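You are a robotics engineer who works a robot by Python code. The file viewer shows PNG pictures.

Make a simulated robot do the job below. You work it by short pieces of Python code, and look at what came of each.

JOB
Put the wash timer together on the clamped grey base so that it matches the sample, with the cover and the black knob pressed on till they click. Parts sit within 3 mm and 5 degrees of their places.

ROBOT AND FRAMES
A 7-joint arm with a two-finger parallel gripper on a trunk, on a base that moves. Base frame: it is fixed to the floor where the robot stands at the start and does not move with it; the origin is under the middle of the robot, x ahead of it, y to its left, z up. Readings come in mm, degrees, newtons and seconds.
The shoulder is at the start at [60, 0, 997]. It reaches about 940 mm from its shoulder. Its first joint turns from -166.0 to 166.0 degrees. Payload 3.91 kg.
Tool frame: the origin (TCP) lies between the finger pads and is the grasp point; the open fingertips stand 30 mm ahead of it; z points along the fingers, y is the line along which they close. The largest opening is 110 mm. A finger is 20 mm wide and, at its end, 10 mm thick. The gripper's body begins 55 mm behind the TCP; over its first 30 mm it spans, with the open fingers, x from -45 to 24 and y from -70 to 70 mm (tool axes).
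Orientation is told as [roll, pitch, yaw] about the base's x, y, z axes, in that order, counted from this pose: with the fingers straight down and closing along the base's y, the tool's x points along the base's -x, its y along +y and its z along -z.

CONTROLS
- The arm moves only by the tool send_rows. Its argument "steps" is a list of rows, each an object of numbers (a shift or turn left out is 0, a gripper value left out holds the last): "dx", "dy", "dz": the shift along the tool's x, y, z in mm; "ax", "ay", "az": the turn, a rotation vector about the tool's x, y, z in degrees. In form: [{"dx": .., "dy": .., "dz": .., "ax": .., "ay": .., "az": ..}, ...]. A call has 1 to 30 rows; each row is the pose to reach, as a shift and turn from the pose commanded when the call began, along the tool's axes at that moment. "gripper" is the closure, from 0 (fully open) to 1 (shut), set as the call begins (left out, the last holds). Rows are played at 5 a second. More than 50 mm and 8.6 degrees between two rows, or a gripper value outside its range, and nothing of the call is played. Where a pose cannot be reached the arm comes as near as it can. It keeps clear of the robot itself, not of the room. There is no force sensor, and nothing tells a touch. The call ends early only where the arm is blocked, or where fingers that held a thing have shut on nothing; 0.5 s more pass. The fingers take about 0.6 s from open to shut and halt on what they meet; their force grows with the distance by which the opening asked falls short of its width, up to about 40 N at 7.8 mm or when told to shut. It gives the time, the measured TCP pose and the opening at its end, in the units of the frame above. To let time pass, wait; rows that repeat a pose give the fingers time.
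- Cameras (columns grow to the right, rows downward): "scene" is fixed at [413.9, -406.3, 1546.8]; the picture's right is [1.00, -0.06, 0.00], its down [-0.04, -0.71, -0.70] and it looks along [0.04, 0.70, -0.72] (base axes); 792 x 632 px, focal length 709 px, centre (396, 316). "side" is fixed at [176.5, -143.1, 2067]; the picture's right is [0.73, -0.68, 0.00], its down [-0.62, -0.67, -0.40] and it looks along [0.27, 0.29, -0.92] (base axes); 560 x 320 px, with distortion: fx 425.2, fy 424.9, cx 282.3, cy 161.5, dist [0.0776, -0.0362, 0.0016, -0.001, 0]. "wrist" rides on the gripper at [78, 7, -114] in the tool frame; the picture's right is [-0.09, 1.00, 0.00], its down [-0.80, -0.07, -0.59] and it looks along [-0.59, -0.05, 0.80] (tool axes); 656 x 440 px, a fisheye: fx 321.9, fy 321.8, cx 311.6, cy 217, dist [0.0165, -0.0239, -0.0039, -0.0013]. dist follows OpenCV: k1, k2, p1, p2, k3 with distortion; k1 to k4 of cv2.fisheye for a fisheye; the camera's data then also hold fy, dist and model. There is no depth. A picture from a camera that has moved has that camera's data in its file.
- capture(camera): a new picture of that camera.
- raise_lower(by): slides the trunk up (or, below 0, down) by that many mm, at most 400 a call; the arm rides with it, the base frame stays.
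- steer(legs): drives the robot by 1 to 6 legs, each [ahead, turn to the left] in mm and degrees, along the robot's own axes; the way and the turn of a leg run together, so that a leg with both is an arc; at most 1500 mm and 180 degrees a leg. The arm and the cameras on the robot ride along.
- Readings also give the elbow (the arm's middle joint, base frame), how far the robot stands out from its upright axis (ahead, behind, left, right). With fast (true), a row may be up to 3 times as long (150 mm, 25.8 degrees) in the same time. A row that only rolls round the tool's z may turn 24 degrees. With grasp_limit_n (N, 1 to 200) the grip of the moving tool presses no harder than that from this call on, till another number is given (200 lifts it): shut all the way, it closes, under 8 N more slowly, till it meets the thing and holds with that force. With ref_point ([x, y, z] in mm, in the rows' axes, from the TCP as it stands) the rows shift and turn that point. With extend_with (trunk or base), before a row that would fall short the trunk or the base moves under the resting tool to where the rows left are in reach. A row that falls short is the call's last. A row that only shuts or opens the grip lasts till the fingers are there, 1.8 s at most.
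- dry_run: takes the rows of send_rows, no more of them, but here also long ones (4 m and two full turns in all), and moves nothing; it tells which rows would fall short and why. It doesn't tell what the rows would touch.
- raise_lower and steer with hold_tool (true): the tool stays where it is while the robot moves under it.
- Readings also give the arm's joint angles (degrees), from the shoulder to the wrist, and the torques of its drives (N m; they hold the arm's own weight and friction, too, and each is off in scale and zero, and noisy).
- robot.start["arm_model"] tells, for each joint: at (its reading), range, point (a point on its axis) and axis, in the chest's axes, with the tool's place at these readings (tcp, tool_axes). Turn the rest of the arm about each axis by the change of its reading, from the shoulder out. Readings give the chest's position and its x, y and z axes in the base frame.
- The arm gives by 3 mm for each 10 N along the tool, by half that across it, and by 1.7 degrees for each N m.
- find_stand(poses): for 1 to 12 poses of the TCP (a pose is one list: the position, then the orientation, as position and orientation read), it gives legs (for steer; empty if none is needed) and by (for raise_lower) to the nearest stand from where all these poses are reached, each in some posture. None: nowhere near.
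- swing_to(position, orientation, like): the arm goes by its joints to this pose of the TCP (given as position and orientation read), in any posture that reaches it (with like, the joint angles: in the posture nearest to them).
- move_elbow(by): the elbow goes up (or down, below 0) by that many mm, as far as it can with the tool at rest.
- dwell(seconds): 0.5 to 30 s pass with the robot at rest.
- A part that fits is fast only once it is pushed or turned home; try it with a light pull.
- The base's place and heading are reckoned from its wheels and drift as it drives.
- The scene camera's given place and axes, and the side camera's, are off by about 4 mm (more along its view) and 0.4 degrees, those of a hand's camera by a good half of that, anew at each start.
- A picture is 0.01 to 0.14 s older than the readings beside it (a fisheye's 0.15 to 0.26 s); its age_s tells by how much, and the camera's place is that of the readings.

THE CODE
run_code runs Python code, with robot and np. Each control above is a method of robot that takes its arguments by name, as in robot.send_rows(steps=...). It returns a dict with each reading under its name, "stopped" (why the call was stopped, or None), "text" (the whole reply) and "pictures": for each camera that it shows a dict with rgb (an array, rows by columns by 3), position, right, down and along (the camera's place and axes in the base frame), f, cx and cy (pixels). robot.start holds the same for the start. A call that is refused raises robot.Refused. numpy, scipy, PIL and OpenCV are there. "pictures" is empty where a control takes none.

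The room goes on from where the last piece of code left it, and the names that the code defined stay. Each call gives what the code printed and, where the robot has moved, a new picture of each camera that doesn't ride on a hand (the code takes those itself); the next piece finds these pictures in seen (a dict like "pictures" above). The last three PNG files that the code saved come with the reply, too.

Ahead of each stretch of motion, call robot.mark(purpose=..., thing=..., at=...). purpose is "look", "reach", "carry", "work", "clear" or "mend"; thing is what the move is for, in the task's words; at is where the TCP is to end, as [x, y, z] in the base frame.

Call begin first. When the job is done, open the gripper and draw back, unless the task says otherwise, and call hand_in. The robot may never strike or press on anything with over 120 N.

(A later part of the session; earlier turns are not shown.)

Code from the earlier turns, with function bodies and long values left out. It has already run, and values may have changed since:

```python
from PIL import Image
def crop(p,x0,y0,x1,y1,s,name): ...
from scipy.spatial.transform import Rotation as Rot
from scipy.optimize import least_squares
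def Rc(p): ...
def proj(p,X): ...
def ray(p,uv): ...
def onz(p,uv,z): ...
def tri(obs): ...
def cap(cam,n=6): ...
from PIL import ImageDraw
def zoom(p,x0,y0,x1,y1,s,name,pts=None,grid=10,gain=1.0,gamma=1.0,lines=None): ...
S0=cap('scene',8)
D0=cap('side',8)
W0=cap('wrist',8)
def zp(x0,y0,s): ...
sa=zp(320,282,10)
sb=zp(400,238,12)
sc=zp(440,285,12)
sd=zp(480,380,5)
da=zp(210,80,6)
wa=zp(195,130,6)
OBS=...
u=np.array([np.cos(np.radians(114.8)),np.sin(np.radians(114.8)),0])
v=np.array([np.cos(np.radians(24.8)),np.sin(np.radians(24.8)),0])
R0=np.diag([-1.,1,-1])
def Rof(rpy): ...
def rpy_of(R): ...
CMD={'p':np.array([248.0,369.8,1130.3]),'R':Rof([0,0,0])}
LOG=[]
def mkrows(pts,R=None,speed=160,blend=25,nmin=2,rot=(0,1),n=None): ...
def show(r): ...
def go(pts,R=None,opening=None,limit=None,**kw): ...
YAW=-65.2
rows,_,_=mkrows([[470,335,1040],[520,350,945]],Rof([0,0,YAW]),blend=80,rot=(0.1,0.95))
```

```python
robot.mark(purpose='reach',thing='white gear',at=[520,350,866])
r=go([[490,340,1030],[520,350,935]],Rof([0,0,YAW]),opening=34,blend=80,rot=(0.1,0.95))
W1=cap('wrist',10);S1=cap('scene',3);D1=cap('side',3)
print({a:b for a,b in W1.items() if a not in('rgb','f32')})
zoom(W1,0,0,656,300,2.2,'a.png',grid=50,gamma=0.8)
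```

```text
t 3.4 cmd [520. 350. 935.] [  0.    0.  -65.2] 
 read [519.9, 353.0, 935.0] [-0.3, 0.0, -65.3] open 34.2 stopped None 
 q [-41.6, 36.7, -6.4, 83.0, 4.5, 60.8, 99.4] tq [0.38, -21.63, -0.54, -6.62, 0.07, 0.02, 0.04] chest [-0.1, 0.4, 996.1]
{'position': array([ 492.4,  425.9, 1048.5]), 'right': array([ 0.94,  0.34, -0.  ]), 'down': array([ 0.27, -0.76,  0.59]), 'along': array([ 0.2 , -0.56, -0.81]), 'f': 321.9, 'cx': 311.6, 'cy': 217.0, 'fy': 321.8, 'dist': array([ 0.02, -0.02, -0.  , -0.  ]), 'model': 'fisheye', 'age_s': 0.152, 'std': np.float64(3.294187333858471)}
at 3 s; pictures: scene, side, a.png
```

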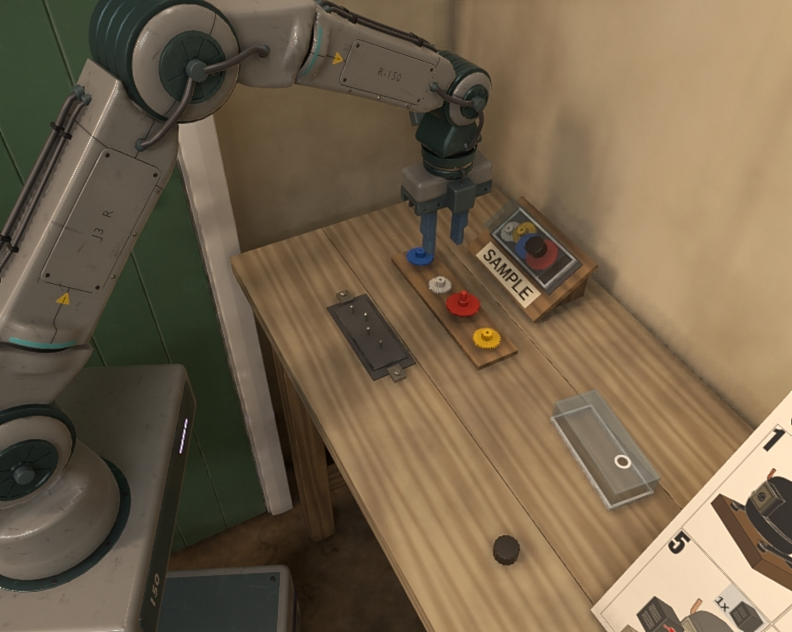

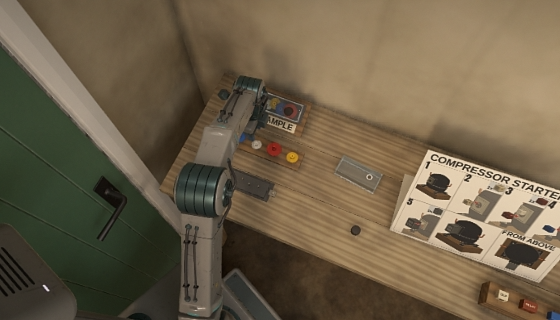

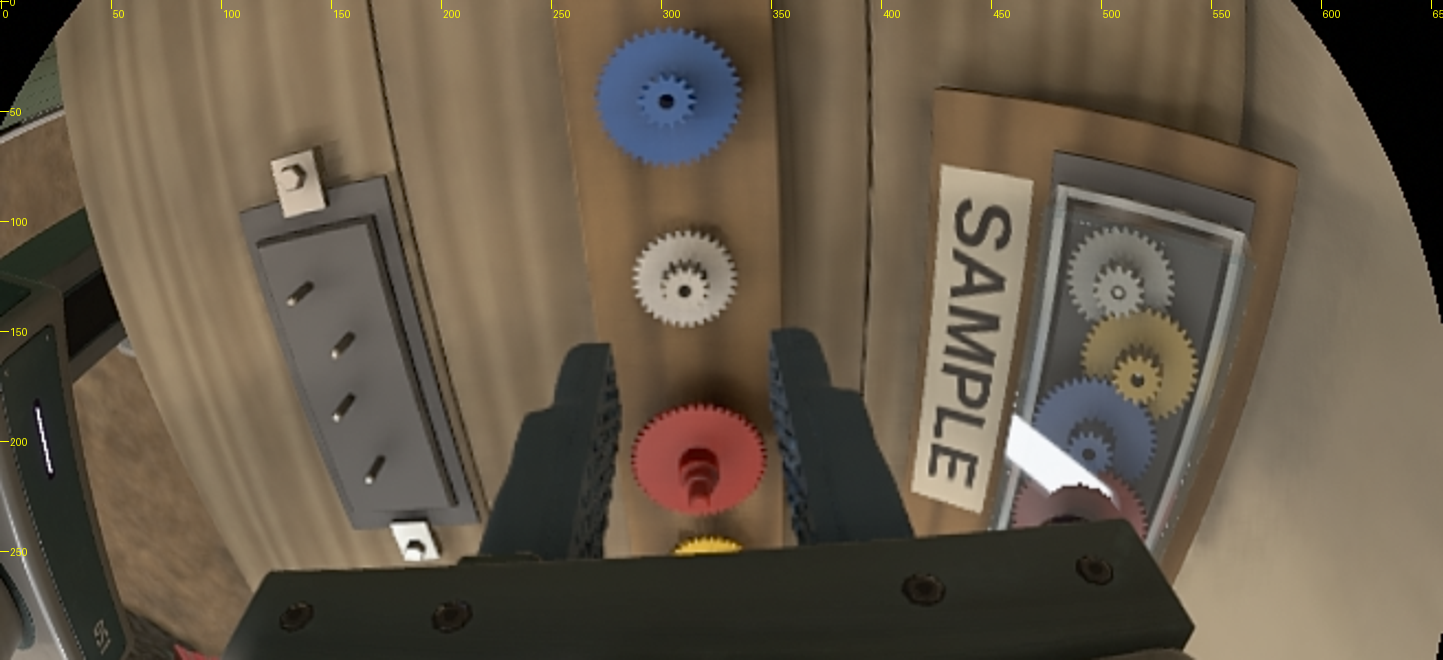

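```python
np.set_printoptions(precision=3,suppress=True)
AM=robot.start['arm_model']
def fk(q,chest=(-0.1,0.3,996.1)):
    R=np.eye(3);t=np.zeros(3)
    for i in range(7):
        a=np.array(AM['axis'][i]);a/=np.linalg.norm(a);p=np.array(AM['point'][i])
        Ri=Rot.from_rotvec(a*np.radians(q[i]-AM['at'][i])).as_matrix(); ti=p-Ri@p
        t=R@ti+t;R=R@Ri
    return R@np.array(AM['tcp'])+t+np.array(chest), R@np.array(AM['tool_axes']).T
p,R=fk(r['joint angles']);print(p,rpy_of(R))
for W,rr in((W0,robot.start),(W1,r)):
    R=Rof(rr['orientation']); print(R.T@(W['position']-rr['position']), (Rc(W)@R).ravel())
    p,R=fk(rr['joint angles']); print(R.T@(W['position']-p), (Rc(W)@R).ravel())
zoom(W1,260,90,370,255,7,'a.png',gamma=0.8)
zoom(W1,100,60,230,260,6,'b.png',gamma=0.8)
zoom(W1,450,60,590,250,6,'c.png',gamma=0.8)
```

```text
[519.442 352.077 934.108] [ -0.271   0.061 -65.159]
[  78.285    8.437 -115.1  ] [-0.089  0.996 -0.001 -0.8   -0.072 -0.595 -0.593 -0.052  0.804]
[  78.243    7.207 -114.442] [-0.088  0.996 -0.001 -0.8   -0.071 -0.595 -0.593 -0.051  0.804]
[  77.722    4.884 -113.527] [-0.086  0.996 -0.001 -0.802 -0.07  -0.593 -0.59  -0.05   0.805]
[  78.475    5.932 -114.338] [-0.088  0.996 -0.    -0.802 -0.071 -0.594 -0.591 -0.052  0.805]
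at 3 s; pictures: a.png, b.png, c.png
```

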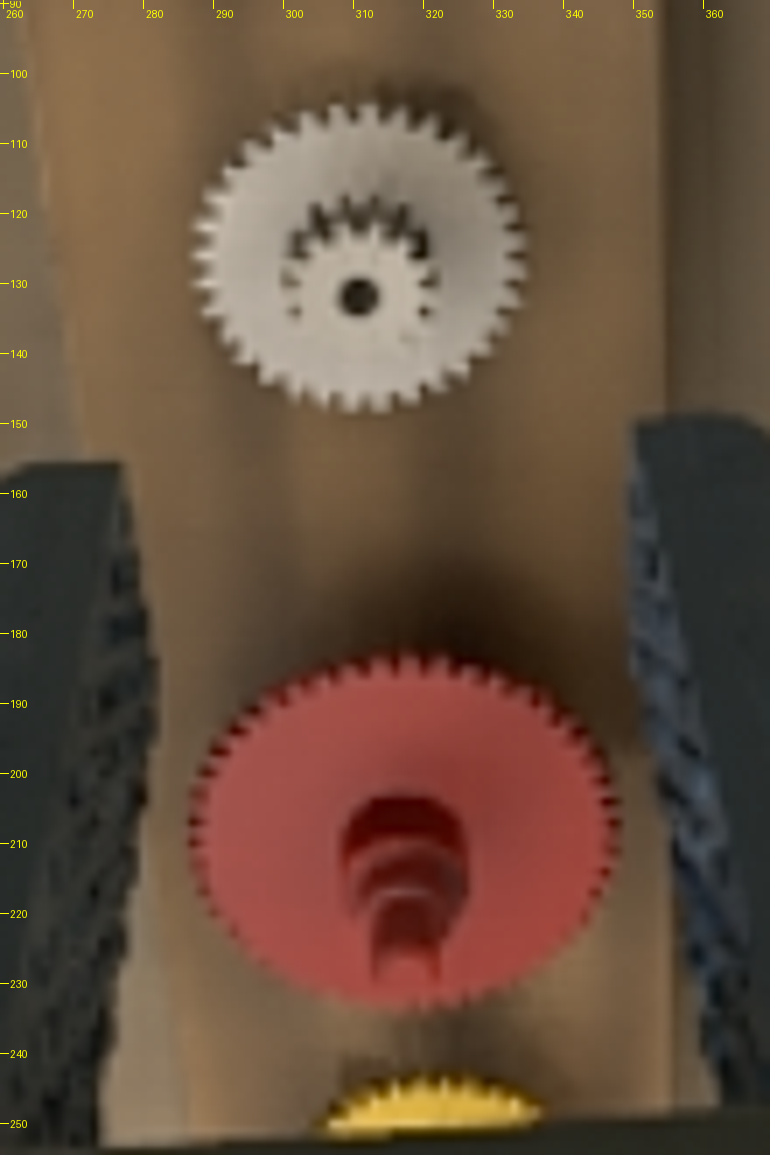

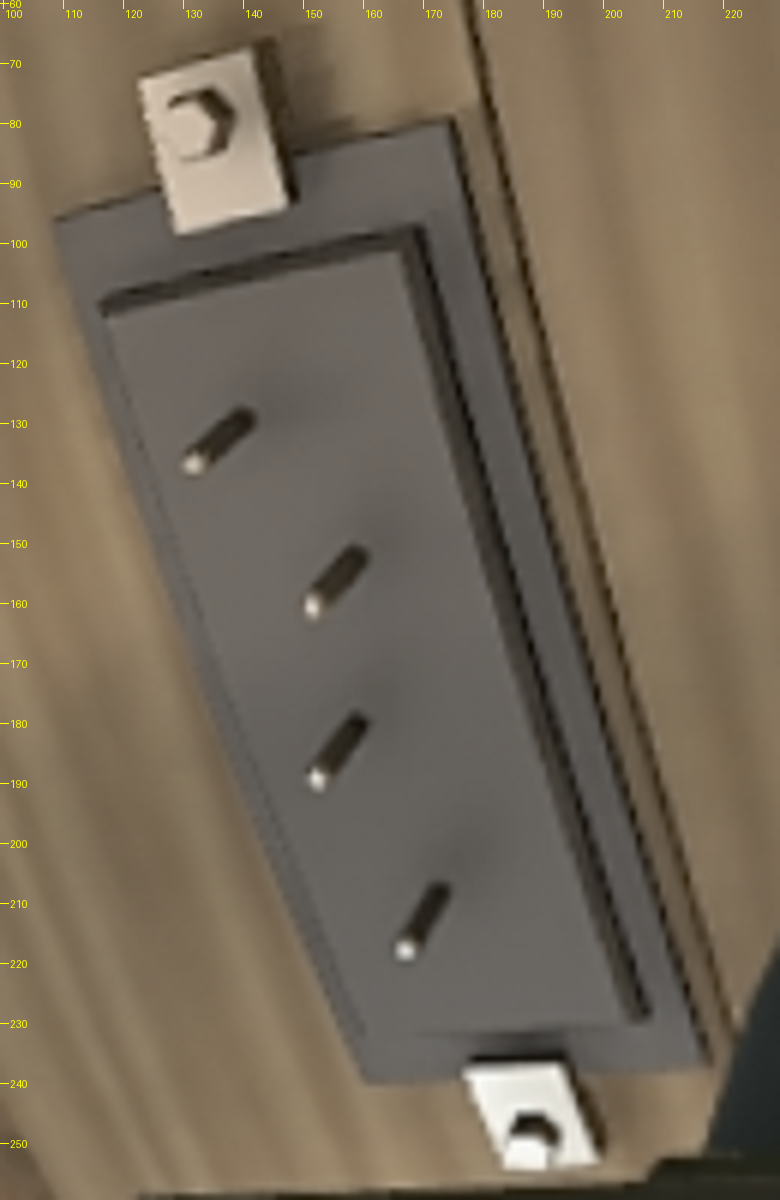

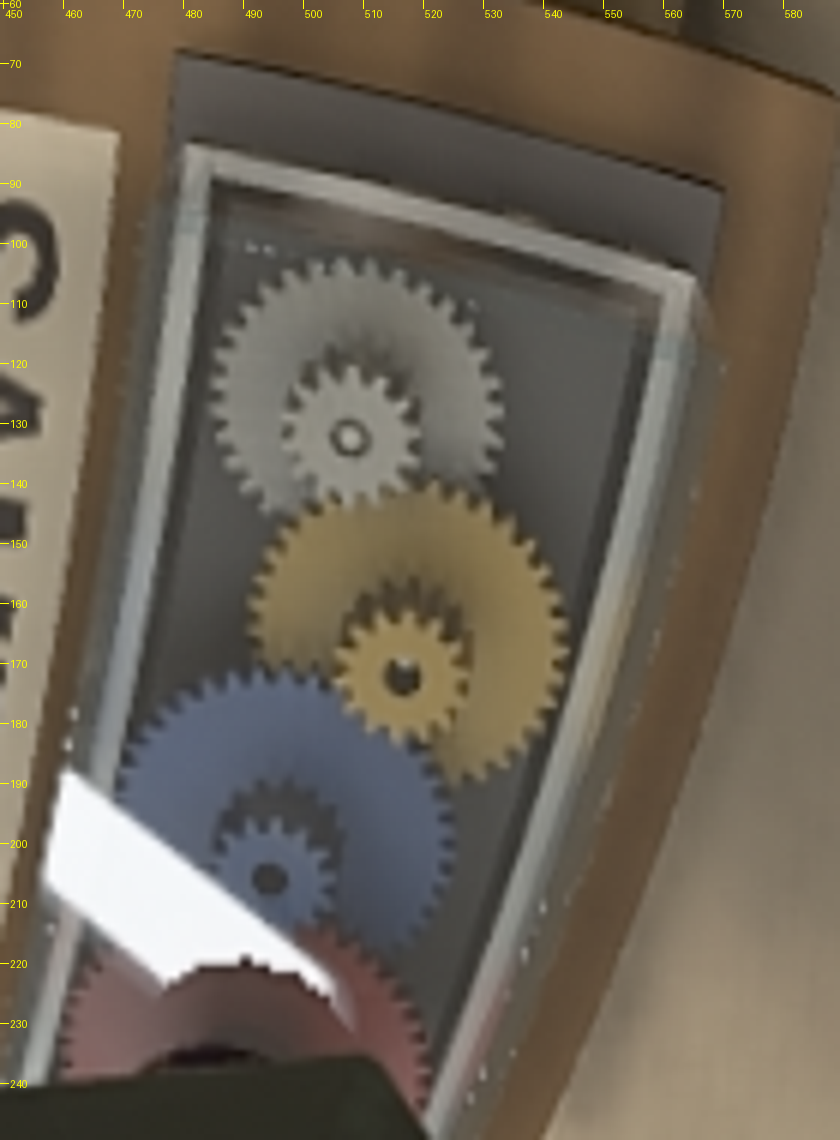

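```python
def fingerpts(o,z=30):
    return np.array([[x,s*(o/2+t),z] for s in(-1,1) for x,t in((10,0),(10,10),(-10,10),(-10,0))],float)
CT=dict(W1); Rct=Rc(W0)@Rof([0,0,0.0]); 
CT.update(position=np.array([78.2,6.9,-114.3]),right=Rct[0],down=Rct[1],along=Rct[2])
zoom(W1,235,135,395,215,8,'a.png',gamma=0.6,pts=proj(CT,fingerpts(34)))
zoom(W0,150,130,480,220,4.5,'b.png',gamma=0.6,pts=proj(CT,fingerpts(110)))
T1p=np.array([519.5,351.8,934.5]);T1R=Rof([-.28,0.03,-65.2])
zoom(S1,405,215,480,275,14,'c.png',gamma=0.7,pts=proj(S1,fingerpts(34)@T1R.T+T1p))
```

```text
at 3 s; pictures: a.png, b.png, c.png
```

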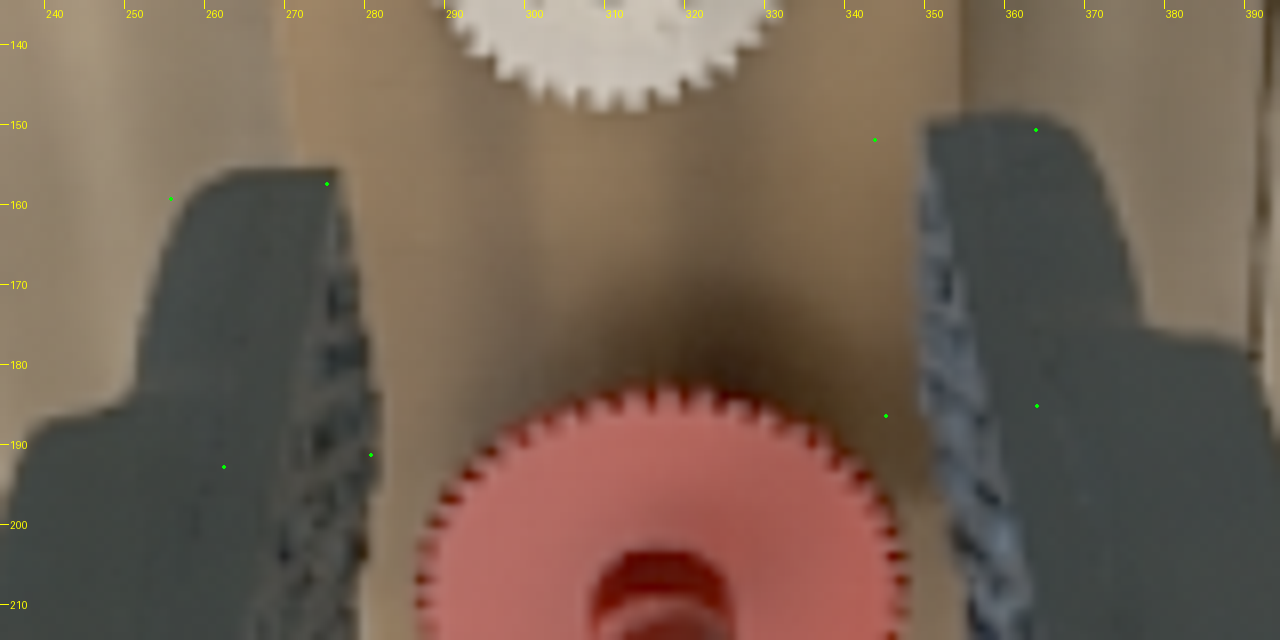

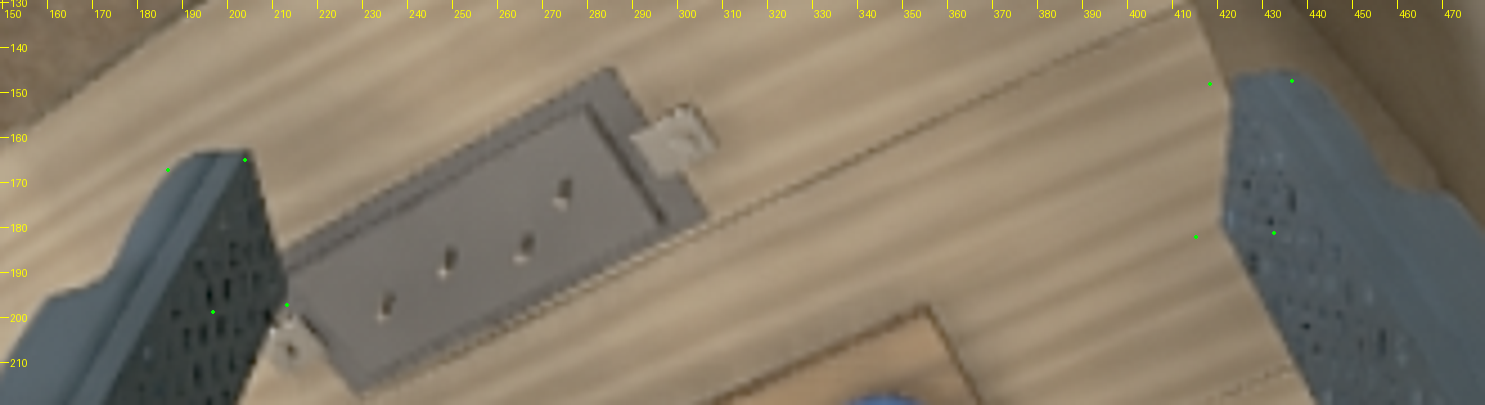

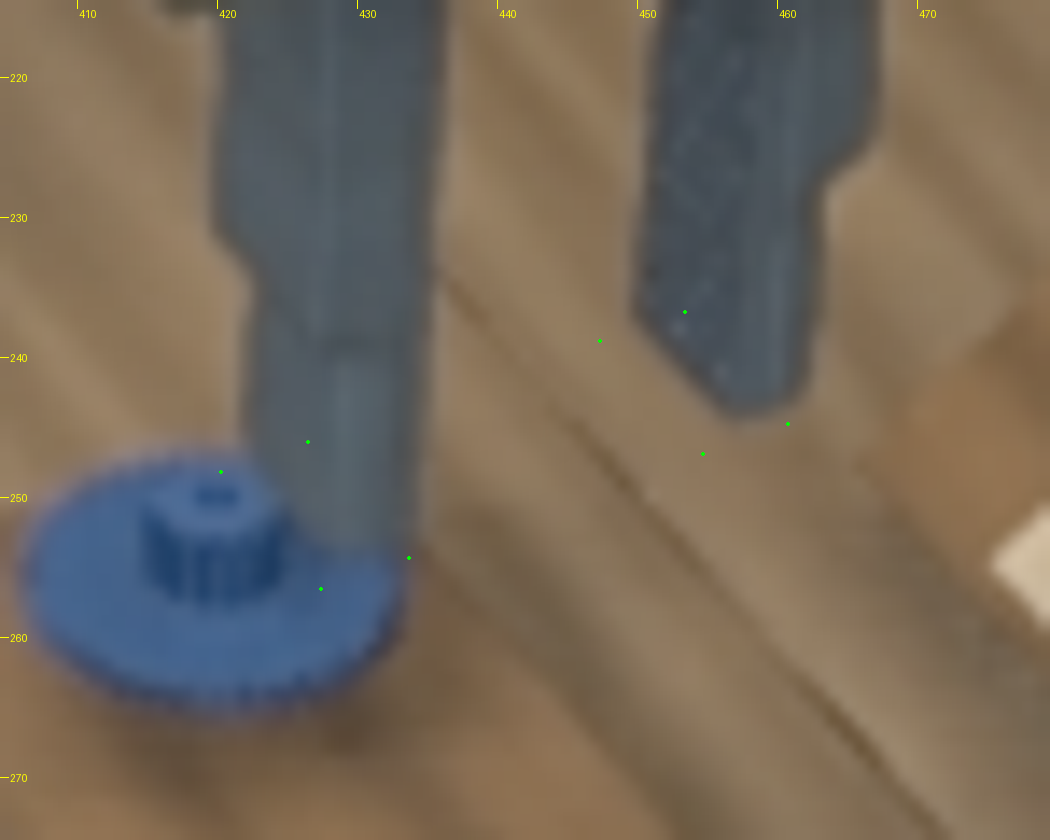

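```python
w1b=zp(100,60,6);w1a=zp(260,90,7);w1f=zp(235,135,8);w0f=zp(150,130,4.5);s1f=zp(405,215,14);s0f=zp(140,0,6);w1all=zp(0,0,2.2)
O={}
def add(k,cam,uv,s=0.5): O.setdefault(k,[]).append((cam,np.array(uv,float),s))
for k,o in OBS.items():
    for p,uv in o: add(k,'S' if p is S0 else 'D' if p is D0 else 0,uv)
for k,xy in dict(p1=(193,464),p2=(312,607),p3=(317,778),p4=(405,949),bNW=(53,219),bNE=(449,118),bSE=(708,1065),bSW=(367,1083),uNW=(104,319),uNE=(399,250),uSE=(630,1022),
  n1=(138,80),n2=(249,47),n3=(287,206),n4=(176,235),s1=(464,1067),s2=(558,1061),s3=(598,1161),q1=(245,418),q2=(357,556),q3=(358,722),q4=(440,891)).items(): add(k,1,w1b(*xy))
for k,xy in dict(q1=(325,311),q2=(463,387),q3=(488,528),q4=(609,661),uNW=(147,277),uNE=(452,165),uSE=(866,745),s1=(668,861),s2=(788,818),s3=(865,938),n1=(160,118),n2=(270,78),n3=(332,168),n4=(222,208)).items(): add(k,'S',sa(*xy))
for k,xy in dict(n4=(573,183),n1=(640,150),n2=(679,205),n3=(610,238),uNW=(508,145),uNE=(610,300),q1=(486,246),q2=(433,319),q3=(331,338),q4=(249,398)).items(): add(k,0,wa(*xy))
add('white',1,w1a(358,297),.3); add('blue',1,w1all(666,101),.4); add('red',1,w1a(406,972),1)
FO=[(0,110,-1,10,w0f(250,149)),(0,110,-1,-10,w0f(291,292)),(0,110,1,10,w0f(1234,75)),(0,110,1,-10,w0f(1221,225)),
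    (1,34,-1,10,w1f(339,168)),(1,34,-1,-10,w1f(384,445)),(1,34,1,10,w1f(920,121)),(1,34,1,-10,w1f(920,402))]
FS=[(1,34,1,10,s1f(632,315)),(1,34,1,-10,s1f(729,420)),(1,34,-1,-10,s1f(417,535)),(0,110,1,10,s0f(483,570)),(0,110,1,-10,s0f(582,565))]
TP={0:(np.array([248.05,369.7,1130.2]),Rof([0,0,0.03])),1:(T1p,T1R)}
def mv(p,x):
    q={k:a for k,a in p.items()}; R=Rot.from_rotvec(x[3:6],degrees=True).as_matrix()
    q['position']=p['position']+x[:3]
    for k in('right','down','along'): q[k]=R@p[k]
    return q
def wcam(ct,p,R,img=None):
    q=dict(ct); q['position']=p+R@ct['position']
    for k in('right','down','along'): q[k]=R@ct[k]
    if img is not None: q['rgb']=img['rgb']; q['f32']=img['f32']
    return q
def BA():
    names=[k for k in O if len(O[k])>1]; ids=sorted(TP)
    def cams(x):
        C={'S':mv(S0,x[0:6]),'D':mv(D0,x[6:12]),'ct':mv(CT,x[12:18])};T={}
        for j,i in enumerate(ids):
            y=x[19+6*j:25+6*j]; T[i]=(TP[i][0]+y[:3],Rot.from_rotvec(y[3:],degrees=True).as_matrix()@TP[i][1]); C[i]=wcam(C['ct'],*T[i])
        return C,T
    n0=19+6*len(ids)
    C,_=cams(np.zeros(n0)); X0=np.array([tri([(C[c],uv) for c,uv,s in O[k]])[0] for k in names])
    sig=np.r_[[3,3,3,.3,.3,.3]*2,2,2,2,.2,.2,.2,1.5,[.4,.4,.4,.05,.05,.05]*len(ids)]
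    def res(x):
        C,T=cams(x);X=x[n0:].reshape(-1,3);r=[x[:n0]/sig]
        for k,Xk in zip(names,X):
            for c,uv,s in O[k]: r.append((proj(C[c],Xk)[0]-uv)/s)
        for i,o,s,fx,uv in FO: r.append((proj(C['ct'],[fx,s*(o/2+x[18]),30])[0]-uv)/0.8)
        for i,o,s,fx,uv in FS: r.append((proj(C['S'],T[i][0]+T[i][1]@[fx,s*(o/2+x[18]),30])[0]-uv)/0.7)
        return np.concatenate(r)
    s=least_squares(res,np.r_[np.zeros(n0),X0.ravel()],loss='soft_l1')
    sd=np.sqrt(np.diag(np.linalg.inv(s.jac.T@s.jac)))
    print('rms',np.sqrt(np.mean(s.fun**2)));print(s.x[:18].reshape(3,6),s.x[18],'\n sd',sd[12:18]);print(s.x[19:n0].reshape(-1,6));print(s.fun[-26:])
    X=dict(zip(names,s.x[n0:].reshape(-1,3)))
    for k,e in zip(names,sd[n0:].reshape(-1,3)): print(k,X[k].round(1),'uv',round(X[k]@u,1),round(X[k]@v,1),e.round(1))
    return (*cams(s.x),X)
C,T,X=BA()
```

```text
rms 0.4948755173866163
[[-2.096  2.49  -2.433 -0.15  -0.021  0.005]
 [-0.528 -1.314  0.569 -0.213  0.075 -0.017]
 [-1.381 -2.189 -0.404 -0.047  0.139 -0.199]] 0.9463471465932786 
 sd [0.482 0.411 0.696 0.142 0.128 0.122]
[[-0.025  0.062 -0.     0.006  0.01  -0.008]
 [ 0.066 -0.075  0.024 -0.    -0.002  0.021]]
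[ 0.01   0.095 -0.104  0.799 -0.333  0.107 -0.893  0.99   0.056 -0.435
 -0.406 -1.054 -0.154  0.052  0.971 -0.44  -0.078 -0.576  0.612  0.285
  0.662 -0.266  0.073 -0.187 -0.535  0.37 ]
p1 [388.7 302.5 839.6] uv 111.6 479.7 [0.6 0.6 0.9]
p2 [408.  286.6 839.6] uv 89.0 490.6 [0.6 0.6 0.9]
p3 [410.8 259.8 839.4] uv 63.5 481.9 [0.6 0.7 0.9]
p4 [426.6 234.6 839.7] uv 34.0 485.7 [0.6 0.7 1. ]
bNW [351.9 322.3 819.3] uv 144.9 454.6 [0.7 0.7 1. ]
bNE [409.5 348.6 818.8] uv 144.7 518.0 [0.6 0.6 1. ]
bSE [473.  210.9 819.4] uv -6.9 517.9 [0.7 0.8 1.1]
bSW [415.3 184.1 819.4] uv -7.1 454.2 [0.7 0.8 1.1]
blue [493.3 402.4 852.4] uv 158.4 616.6 [0.5 0.5 1.1]
white [518.3 347.8 842.8] uv 98.3 616.4 [0.5 0.5 1. ]
red [544.2 291.3 869.9] uv 36.1 616.2 [0.7 0.8 1.1]
yellow [570.2 235.4 847.3] uv -25.5 616.4 [1.2 2.7 3.4]
ring [693.5  23.6 852.2] uv -269.5 639.5 [2.2 2.5 4.6]
knob [549.3 -60.5 830.5] uv -285.3 473.2 [1.5 2.1 4.8]
c1 [634.2 111.1 819.9] uv -165.1 622.3 [1.8 3.  4.6]
c2 [674.2 -18.  821.7] uv -299.2 604.5 [2.4 2.8 5.8]
uNW [364.5 311.9 824.1] uv 130.3 461.7 [0.8 0.7 1.2]
uNE [408.3 332.1 825. ] uv 130.2 509.9 [0.6 0.6 1. ]
uSE [460.  219.1 824. ] uv 6.0 509.5 [0.8 0.8 1. ]
n1 [366.3 345.7 824.2] uv 160.2 477.5 [0.8 0.8 1.1]
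n2 [382.3 353.2 824.2] uv 160.3 495.2 [0.7 0.7 1.1]
n3 [391.  333.7 823.9] uv 138.9 495.0 [0.6 0.6 1. ]
n4 [375.1 326.3 824.2] uv 138.9 477.3 [0.7 0.6 1. ]
s1 [433.6 199.8 824.6] uv -0.5 477.4 [0.7 0.8 1. ]
s2 [449.4 206.8 824.1] uv -0.8 494.6 [0.7 0.8 1. ]
s3 [458.4 186.3 823.3] uv -23.1 494.3 [0.7 0.8 1. ]
q1 [389.5 303.3 825.6] uv 112.0 480.8 [0.6 0.6 1. ]
q2 [408.7 287.2 825.6] uv 89.3 491.5 [0.6 0.7 1. ]
q3 [411.4 260.3 825.4] uv 63.8 482.7 [0.6 0.7 1. ]
q4 [427.1 234.8 825.6] uv 34.0 486.2 [0.6 0.7 1. ]
at 3 s; pictures: none, as the robot has not moved
```

```python
from scipy.ndimage import map_coordinates,gaussian_filter
CTc=C['ct']; Sc=C['S']; Dc=C['D']
def withimg(c,img): q=dict(c); q['rgb']=img['rgb']; q['f32']=img['f32']; return q
V1=withimg(C[1],W1)
def samp(p,Xs):
    sh=Xs.shape[:-1]; uv=proj(p,Xs.reshape(-1,3))
    return np.stack([map_coordinates(p['f32'][...,c],[uv[:,1],uv[:,0]],order=3,mode='nearest') for c in range(3)],-1).reshape(*sh,3)
def polar(p,c,rs,n=720):
    th=np.arange(n)*2*np.pi/n
    return samp(p,np.array(c)+np.stack([np.outer(rs,np.cos(th)),np.outer(rs,np.sin(th)),np.zeros((len(rs),n))],-1))
def ortho(p,c,hw,hh,s,name,gamma=0.8,pts=None,tick=5):
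    a=np.arange(-hw,hw,1/s)+.5/s;b=np.arange(-hh,hh,1/s)+.5/s
    Xs=np.array(c)+a[None,:,None]*v-b[:,None,None]*u
    im=Image.fromarray((255*(np.clip(samp(p,Xs),0,255)/255)**gamma).astype(np.uint8)); d=ImageDraw.Draw(im)
    cv_,cu=np.dot(c,v),np.dot(c,u)
    for t in range(int(np.ceil((cv_-hw)/tick))*tick,int(cv_+hw),tick): x=(t-cv_+hw)*s; d.line([(x,0),(x,8)],fill='yellow'); d.text((x+2,8),str(t),fill='yellow')
    for t in range(int(np.ceil((cu-hh)/tick))*tick,int(cu+hh),tick): y=(cu-t+hh)*s; d.line([(0,y),(8,y)],fill='yellow'); d.text((10,y-5),str(t),fill='yellow')
    if pts is not None:
        for q in pts:
            x=(np.dot(q,v)-cv_+hw)*s;y=(cu-np.dot(q,u)+hh)*s; d.ellipse([x-2,y-2,x+2,y+2],fill=(0,255,0))
    if name: im.save(name)
    return im
for k,o in dict(white=[(V1,w1a(360,258)),(Sc,sb(481,559))],blue=[(V1,w1all(669,97)),(Sc,sb(243,213))],red=[(V1,w1a(405,838)),(Sc,sb(756,790))]).items():
    c,e=tri(o);print(k,c,c@u,c@v,e)
    top=X[k]; c=np.r_[top[:2],c[2]]
    for cc,rs in((c,np.arange(14,26,.5)),(top,np.arange(5,9,.5))):
        A=polar(V1,cc,rs); F=np.abs(np.fft.rfft(A,axis=1)).sum(-1)/360; F[:,:10 if rs[0]<10 else 22]=0
        i,j=np.unravel_index(F.argmax(),F.shape); print('  r',rs[i],'N',j,F[i,j-2:j+3])
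ortho(V1,[518.3,347.8,833],22,22,20,'a.png')
ortho(V1,[493.3,402.4,843],25,25,18,'b.png')
```

```text
white [518.478 347.983 832.305] 98.41438628742638 616.6245344545836 [array([0.1, 0.1]), array([-0., -0.])]
  r 16.0 N 32 [ 11.173  30.729 111.989  25.331   1.295]
  r 7.0 N 14 [12.822 52.79  81.181 36.48   3.536]
blue [493.675 402.669 841.833] 158.46031340662867 617.0473696631284 [array([-0.1, -0. ]), array([ 0.1, -0. ])]
  r 20.0 N 40 [ 8.432 19.783 32.912 19.004  4.566]
  r 6.5 N 14 [ 2.928 37.429 47.742 20.782 14.619]
red [544.278 291.8   846.852] 36.590484664877884 616.4792010639202 [array([0.2, 0.1]), array([-0.1, -0. ])]
  r 23.0 N 45 [ 4.896 12.135 31.441 22.012  5.721]
  r 5.0 N 10 [0.    0.    8.099 4.398 3.014]
at 3 s; pictures: a.png, b.png
```

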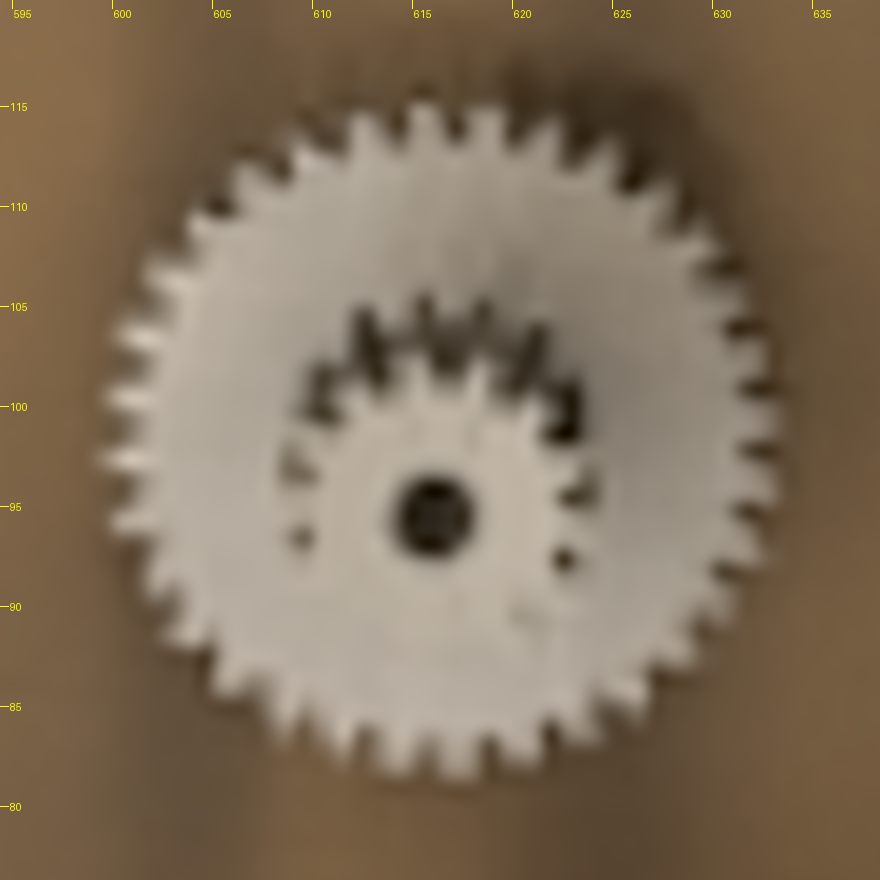

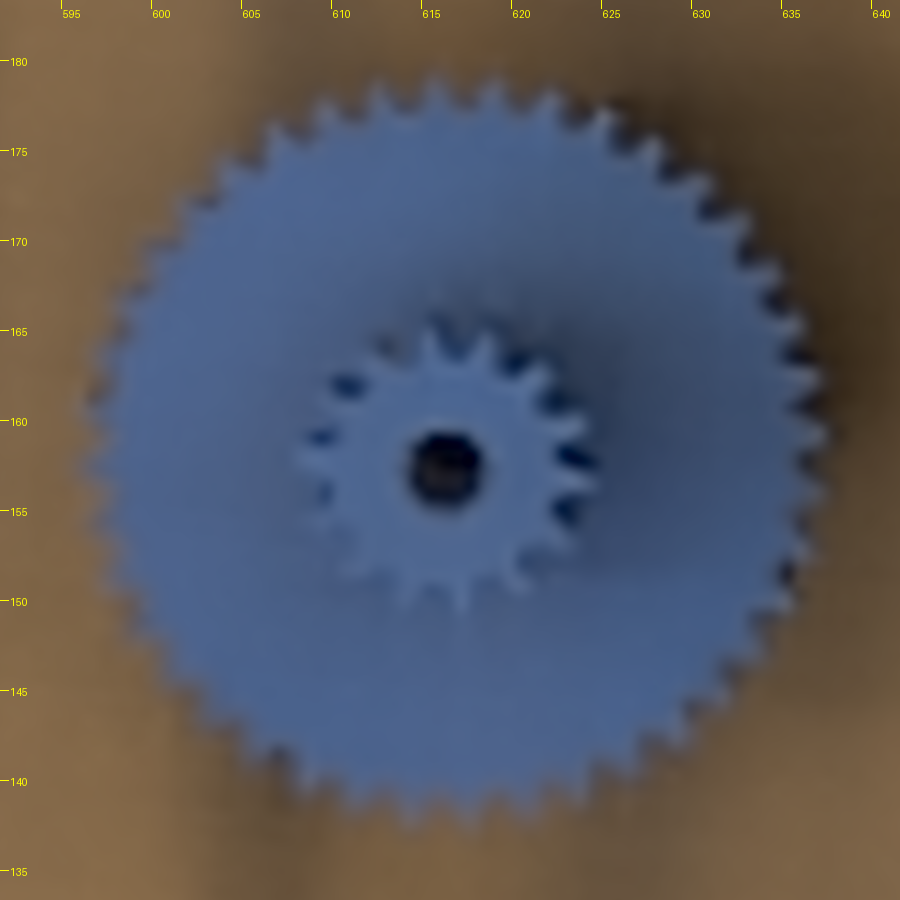

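```python
def toolest(W,r):
    R1=Rc(W).T@Rc(CT); U,_,Vt=np.linalg.svd(R1); R1=U@Vt; p1=W['position']-R1@CT['position']
    p2,R2=fk(r['joint angles'],r['chest position']); p3,R3=np.array(r['position']),Rof(r['orientation'])
    print(' cam',p1,rpy_of(R1),'\n fk ',p2,rpy_of(R2))
    return (p1+p2+p3)/3, Rot.from_matrix([R1,R2,R3]).mean().as_matrix()
toolest(W0,robot.start);toolest(W1,r)
r=go([[518.6,347.0,878]],speed=90)
W2=cap('wrist',10);S2=cap('scene',3)
T2=toolest(W2,r);print(T2[0])
V2=wcam(CTc,*T2,W2)
zoom(V2,0,0,656,300,2.2,'a.png',grid=50,gamma=0.8,pts=proj(V2,list(X.values())))
zoom(V2,250,110,380,220,8,'b.png',gamma=0.8,pts=proj(V2,list(X.values())))
zoom(V2,55,75,185,275,6,'c.png',gamma=0.8,pts=proj(V2,list(X.values())))
```

```text
cam [ 248.   370.3 1130.4] [ 0.  0. -0.] 
 fk  [ 248.038  369.994 1130.254] [-0.025  0.005  0.038]
 cam [518.214 352.066 934.003] [ -0.295   0.172 -65.235] 
 fk  [519.442 352.177 934.108] [ -0.271   0.061 -65.159]
t 4.9 cmd [518.6 347.  878. ] [  0.    0.  -65.2] 
 read [517.2, 349.9, 879.0] [-0.1, 0.1, -65.1] open 34.2 stopped None 
 q [-41.4, 40.3, -6.1, 86.5, 5.1, 53.6, 98.7] tq [0.3, -21.21, -1.13, -6.81, 0.11, 0.14, 0.12] chest [-0.1, 0.3, 996.1]
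 cam [518.338 348.284 877.446] [ -0.163   0.128 -65.043] 
 fk  [518.079 350.438 878.568] [ -0.163   0.139 -65.005]
[517.872 349.541 878.338]
at 5 s; pictures: scene, side, a.png, b.png, c.png
```

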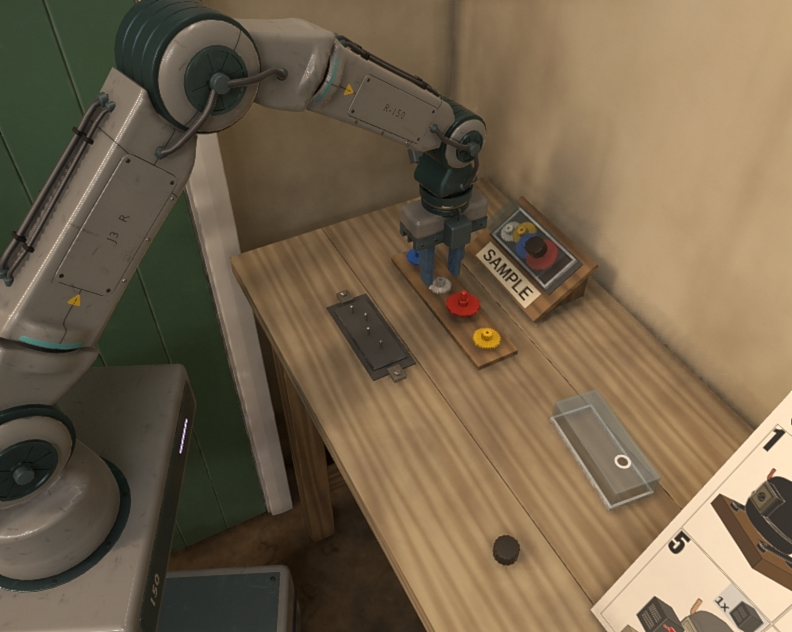

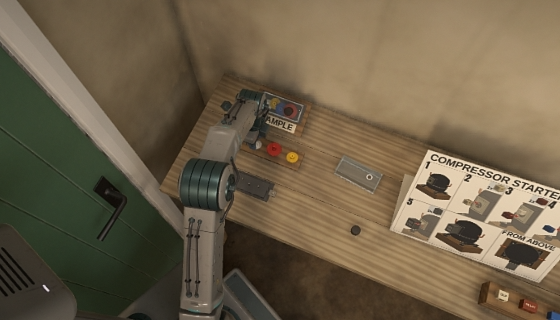

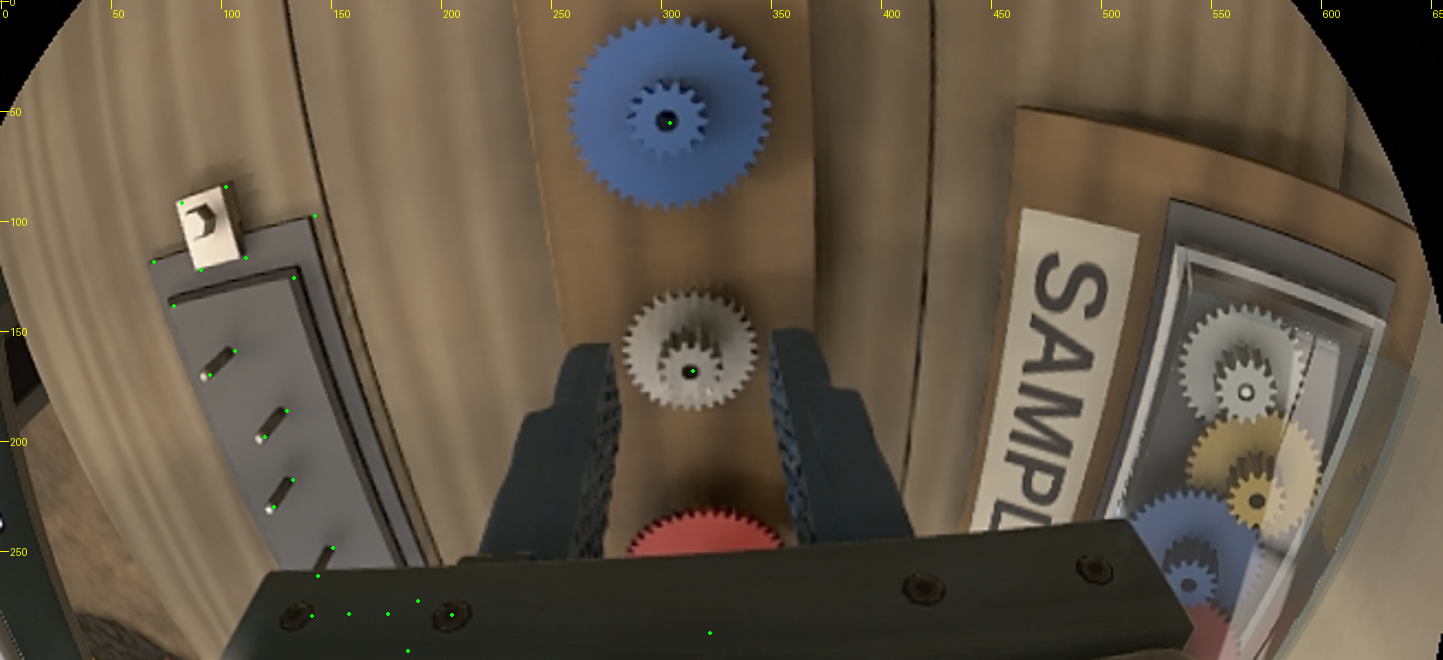

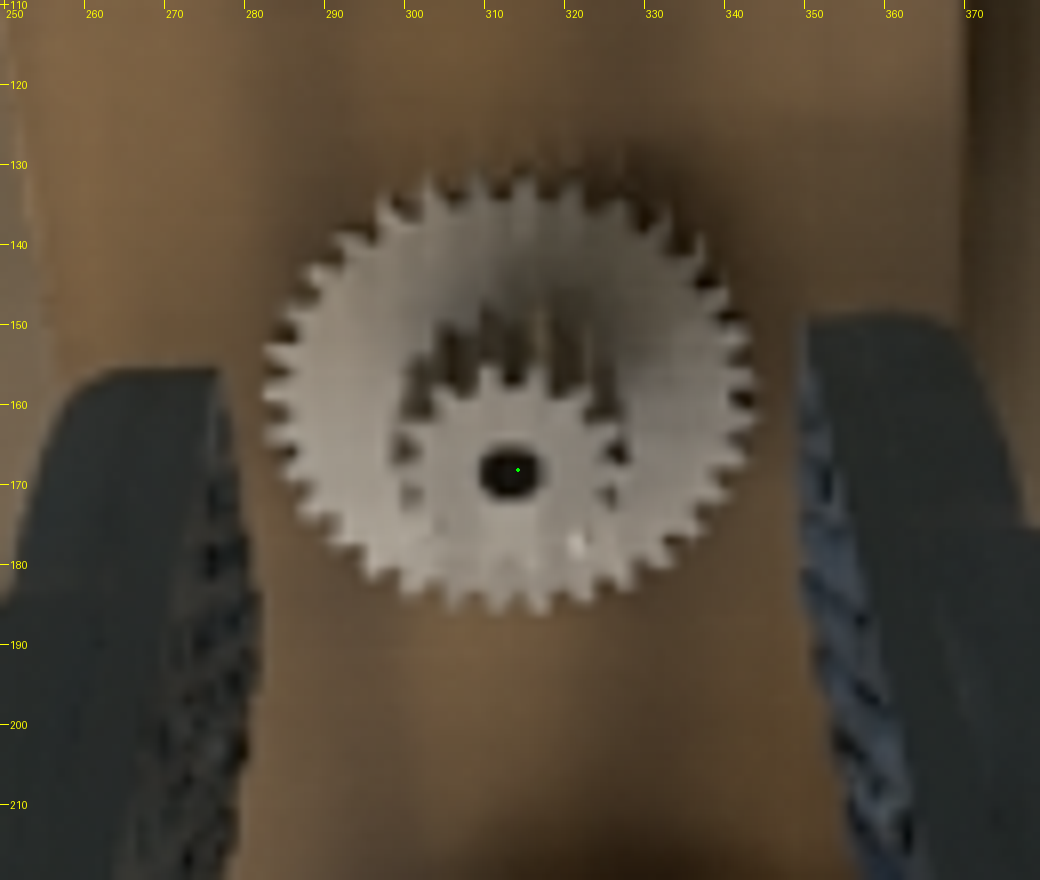

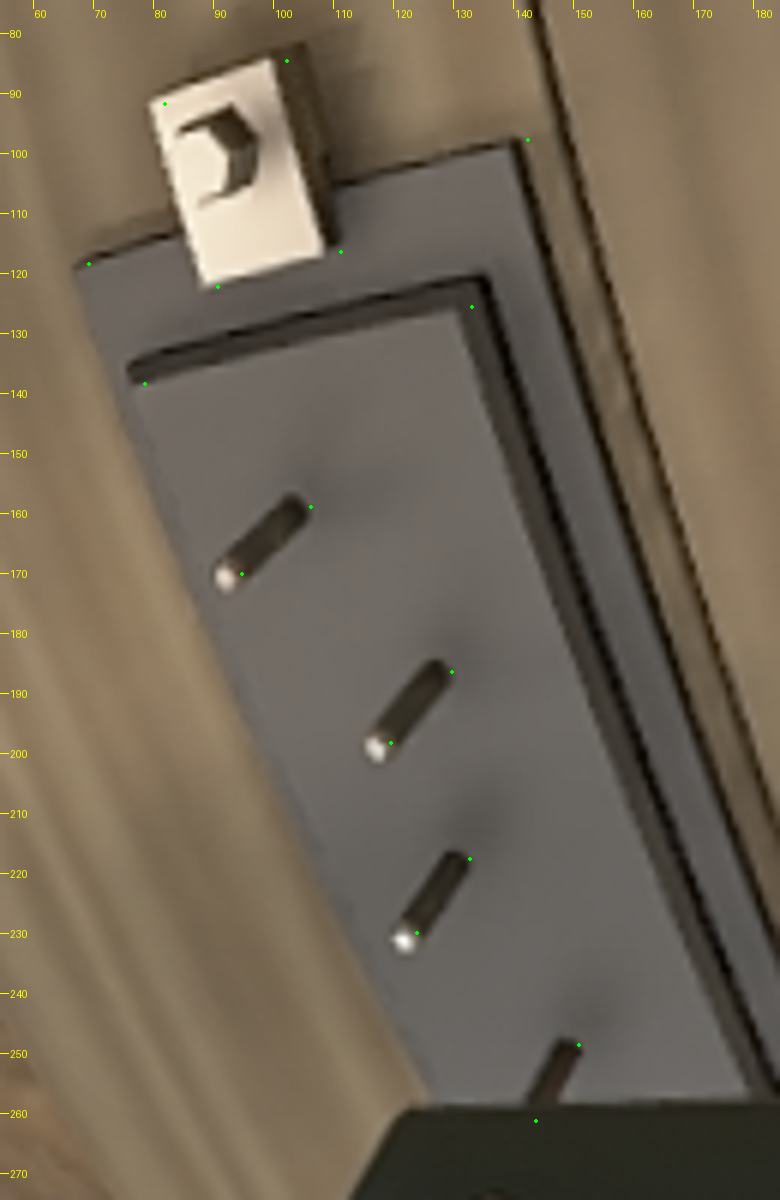

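```python
w2b=zp(250,110,8);w2c=zp(55,75,6)
TP[0]=(np.array([248.05,369.7,1130.1]),TP[0][1]); TP[1]=(np.array([519.2,352.4,934.4]),Rof([-.29,.08,-65.23])); TP[2]=T2
def hole(W,uv,r=6):
    for it in range(3):
        x0,y0=int(round(uv[0])),int(round(uv[1])); yy,xx=np.mgrid[y0-r-1:y0+r+2,x0-r-1:x0+r+2]; a=W['f32'][yy,xx].max(-1)
        d=np.hypot(xx-uv[0],yy-uv[1]); hi=np.median(a[(d>r-1)&(d<r+.5)]); lo=np.percentile(a[d<r],15)
        w=np.clip(((hi-a)/(hi-lo)-.2)/.6,0,1)*(d<r); uv=np.array([(w*xx).sum(),(w*yy).sum()])/w.sum()
    return uv
for k in('white','blue'):
    O[k]=[o for o in O[k] if o[0] not in(1,2)]
    add(k,1,hole(W1,proj(V1,X[k])[0],5),.15); add(k,2,hole(W2,proj(V2,X[k])[0],7),.15)
for k,xy in dict(p1=(224,579),p2=(375,749),p3=(403,940),bNW=(71,269),bNE=(511,140),uNW=(130,388),uNE=(457,308),n1=(148,102),n2=(272,57),n3=(326,255),n4=(203,289)).items(): add(k,2,w2c(*xy))
for k in('q1','q2','q3','q4'): O.pop(k,None)
C,T,X=BA(); CTc=C['ct']; Sc=C['S']; Dc=C['D']
print(T[2][0],rpy_of(T[2][1]),'white in tool',T[2][1].T@(X['white']-T[2][0]))
V1=withimg(C[1],W1);V2=withimg(C[2],W2)
def teeth(p,c,N,arc=None,fitc=True,rs=None,verbose=False):
    # phase of tooth pattern round the pitch circle -> centre (in plane) and tooth phase
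    c=np.array(c,float); n=N*24; th=np.arange(n)*2*np.pi/n; rs=N/2+np.array([-.3,0,.3]) if rs is None else rs
    m=np.ones(n,bool) if arc is None else np.any([((np.degrees(th)-a)%360)<(b-a) for a,b in arc],0)
    for it in range(6 if fitc else 1):
        A=polar(p,c,rs,n).mean(0); fg=gaussian_filter(polar(p,c,[N/2-2.3],n)[0],(12,0),mode='wrap')
        g=-np.linalg.norm(A-fg*1.15,axis=1); g-=gaussian_filter(g,20,mode='wrap')
        z=g*np.exp(-1j*N*th); z=gaussian_filter(z.real,14,mode='wrap')+1j*gaussian_filter(z.imag,14,mode='wrap')
        z0=(z/np.sqrt(abs(z)))[m].sum(); ph=np.angle(z/z0); w=np.sqrt(abs(z))*m
        if not fitc: k=np.zeros(3);B=np.c_[np.ones(n),np.sin(th),np.cos(th)];break
        B=np.c_[np.ones(n),2*np.sin(th),-2*np.cos(th)]; k=np.linalg.lstsq(B*w[:,None],ph*w,rcond=None)[0]; c[:2]+=k[1:]
    phase=np.degrees(-(np.angle(z0)+k[0])/N)%(360/N)
    if verbose: print(np.c_[np.degrees(th),ph/2/np.pi,abs(z)][m][::24].round(2).tolist())
    return c,phase,np.sqrt(np.average((ph-B@k)**2,weights=w**2))
for k,N,z in(('white',32,832.3),('blue',40,842)):
    o=[]
    for V in(V1,V2):
        t=teeth(V,np.r_[X[k][:2],z],N);print(k,t,teeth(V,X[k],14,arc=[(30,200)],fitc=False)[1:]);o.append((V,proj(V,t[0])[0]))
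    print(tri(o+[(Sc,sb(481,559) if k=='white' else sb(243,213))]))
```

```text
rms 0.5613890469845131
[[-2.376  4.257 -3.803 -0.116 -0.045  0.025]
 [-0.418 -1.026  0.14  -0.183  0.085 -0.019]
 [-1.495 -2.286  0.107 -0.041  0.092 -0.263]] 0.8447095391751163 
 sd [0.466 0.386 0.7   0.136 0.128 0.125]
[[-0.009  0.109  0.085  0.005  0.007 -0.004]
 [-0.158 -0.172  0.618 -0.009  0.016  0.035]
 [ 0.225  0.027 -1.202  0.009 -0.018 -0.01 ]]
[-0.156 -0.088 -0.266  0.735 -0.114  0.183 -0.76   1.165  0.206 -0.559
 -0.294 -1.054 -0.215  0.039  0.861 -0.337 -0.18  -0.518  0.522  0.381
  0.673 -0.255  0.065 -0.026 -0.489  0.54 ]
p1 [388.5 303.  840.5] uv 112.1 479.7 [0.5 0.6 1.1]
p2 [407.8 287.2 840.5] uv 89.6 490.6 [0.5 0.6 1.1]
p3 [410.6 260.4 840.3] uv 64.1 482.0 [0.5 0.6 1.1]
p4 [426.4 235.2 840.4] uv 34.7 485.8 [0.6 0.7 1.1]
bNW [351.8 322.5 820.5] uv 145.2 454.6 [0.6 0.6 1.1]
bNE [409.2 349.  819.8] uv 145.2 517.9 [0.6 0.5 1.1]
bSE [472.7 211.7 820.2] uv -6.1 517.9 [0.6 0.7 1.3]
bSW [415.1 184.9 820.1] uv -6.3 454.3 [0.7 0.8 1.3]
blue [492.9 402.6 853.2] uv 158.7 616.4 [0.4 0.4 1.2]
white [517.8 348.3 843.5] uv 99.0 616.2 [0.4 0.5 1.1]
red [543.6 291.9 870.5] uv 37.0 615.9 [0.7 0.8 1.2]
yellow [569.6 235.8 848.3] uv -24.8 616.0 [1.1 2.7 3.5]
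ring [692.3  24.2 853.9] uv -268.4 638.6 [2.2 2.5 4.9]
knob [548.6 -59.7 832.4] uv -284.3 473.0 [1.5 2.  4.9]
c1 [633.3 111.6 821.5] uv -164.3 621.7 [1.8 3.1 4.9]
c2 [673.  -17.4 823.8] uv -298.1 603.7 [2.4 2.7 5.8]
uNW [364.4 312.2 825. ] uv 130.6 461.8 [0.7 0.6 1.2]
uNE [408.  332.5 825.8] uv 130.7 509.9 [0.5 0.5 1.1]
uSE [459.6 219.9 824.7] uv 6.8 509.5 [0.7 0.8 1.3]
n1 [366.1 346.3 824.9] uv 160.8 477.5 [0.7 0.6 1.2]
n2 [382.1 353.8 824.8] uv 160.9 495.2 [0.7 0.6 1.2]
n3 [390.9 334.1 824.8] uv 139.3 495.0 [0.6 0.5 1.1]
n4 [375.  326.7 825. ] uv 139.3 477.4 [0.6 0.6 1.1]
s1 [433.4 200.5 825.3] uv 0.3 477.5 [0.6 0.8 1.2]
s2 [449.1 207.5 824.8] uv 0.0 494.7 [0.7 0.8 1.3]
s3 [458.1 187.1 824. ] uv -22.3 494.3 [0.7 0.8 1.3]
[518.097 349.567 877.136] [ -0.122   0.123 -65.059] white in tool [-1.112 -0.72  33.611]
white (array([517.989, 347.841, 832.3  ]), np.float64(5.645833685862057), np.float64(0.0851912861420955)) (np.float64(19.84142308507711), np.float64(0.03813738354022239))
white (array([518.044, 347.734, 832.3  ]), np.float64(5.49416296248417), np.float64(0.08725971030857312)) (np.float64(19.659615805631173), np.float64(0.08487807604166438))
(array([517.931, 348.198, 833.326]), [array([0.1, 0. ]), array([0.1, 0. ]), array([-0.1, -0. ])])
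blue (array([492.953, 402.472, 842.   ]), np.float64(0.4339398131465326), np.float64(0.07748878930167644)) (np.float64(20.472997864575078), np.float64(0.46746184947075))
blue (array([492.933, 402.52 , 842.   ]), np.float64(0.42242160250834), np.float64(0.08388410789085189)) (np.float64(20.590799393909215), np.float64(0.2645246160266581))
(array([492.993, 402.601, 842.974]), [array([ 0.1, -0. ]), array([0.1, 0.1]), array([-0.1, -0. ])])
at 5 s; pictures: none, as the robot has not moved
```

```python
r=go([CMD['p']+[-0.3,-1.3,-11.8]],speed=40,opening=27)
W3=cap('wrist',8); T3=toolest(W3,r)
h=hole(W3,proj(CTc,[0,0,21.8])[0],7); d=onz(CTc,h,21.8); print('hole in tool',d)
def pnp(obs,T0,sp=.7,sr=.08,ct=None):
    ct=ct or CTc
    def TT(y): return T0[0]+y[:3],Rot.from_rotvec(y[3:],degrees=True).as_matrix()@T0[1]
    def res(y):
        c=wcam(ct,*TT(y)); return np.r_[y[:3]/sp,y[3:]/sr,np.concatenate([(proj(c,Xk)[0]-uv)/s for Xk,uv,s in obs])]
    s=least_squares(res,np.zeros(6),loss='soft_l1'); print('pnp',s.x,'res',s.fun[6:].round(1)); return TT(s.x)
hb=hole(W3,proj(wcam(CTc,*T3),X['blue'])[0],8)
T3=pnp([(X['white'],h,.15),(X['blue'],hb,.15)],T3); d=T3[1].T@(X['white']-T3[0]); print(T3[0],d)
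zoom(W3,250,110,380,220,8,'a.png',gamma=0.8)
if abs(d[1])<0.7 and abs(d[0])<1.5 and 20.5<d[2]<23.5:
    r=go([CMD['p']],opening=0,limit=20,n=1)
    W4=cap('wrist',8);T4=toolest(W4,r); print('hole in tool',onz(CTc,hole(W4,h,7),21.8))
    zoom(W4,250,110,380,220,8,'b.png',gamma=0.8)
    zoom(cap('scene',3),405,245,480,305,12,'c.png',gamma=0.7)
```

```text
t 5.7 cmd [518.3 345.7 866.2] [  0.    0.  -65.2] 
 read [518.3, 344.8, 865.8] [-0.2, 0.0, -65.1] open 27.0 stopped None 
 q [-41.1, 40.9, -6.1, 87.8, 5.2, 51.7, 98.3] tq [0.42, -22.41, -0.98, -6.47, 0.1, 0.16, 0.09] chest [0.1, 0.3, 996.1]
 cam [516.96  345.229 865.306] [ -0.187   0.086 -65.174] 
 fk  [517.849 345.543 865.755] [ -0.141   0.069 -65.06 ]
hole in tool [ 1.819  1.884 21.8  ]
pnp [-0.962  1.093  0.537 -0.001 -0.005  0.034] res [ 0.3  0.2 -0.3 -0.2]
[516.741 346.284 866.157] [ 1.347  1.89  22.628]
at 6 s; pictures: scene, side, a.png
```

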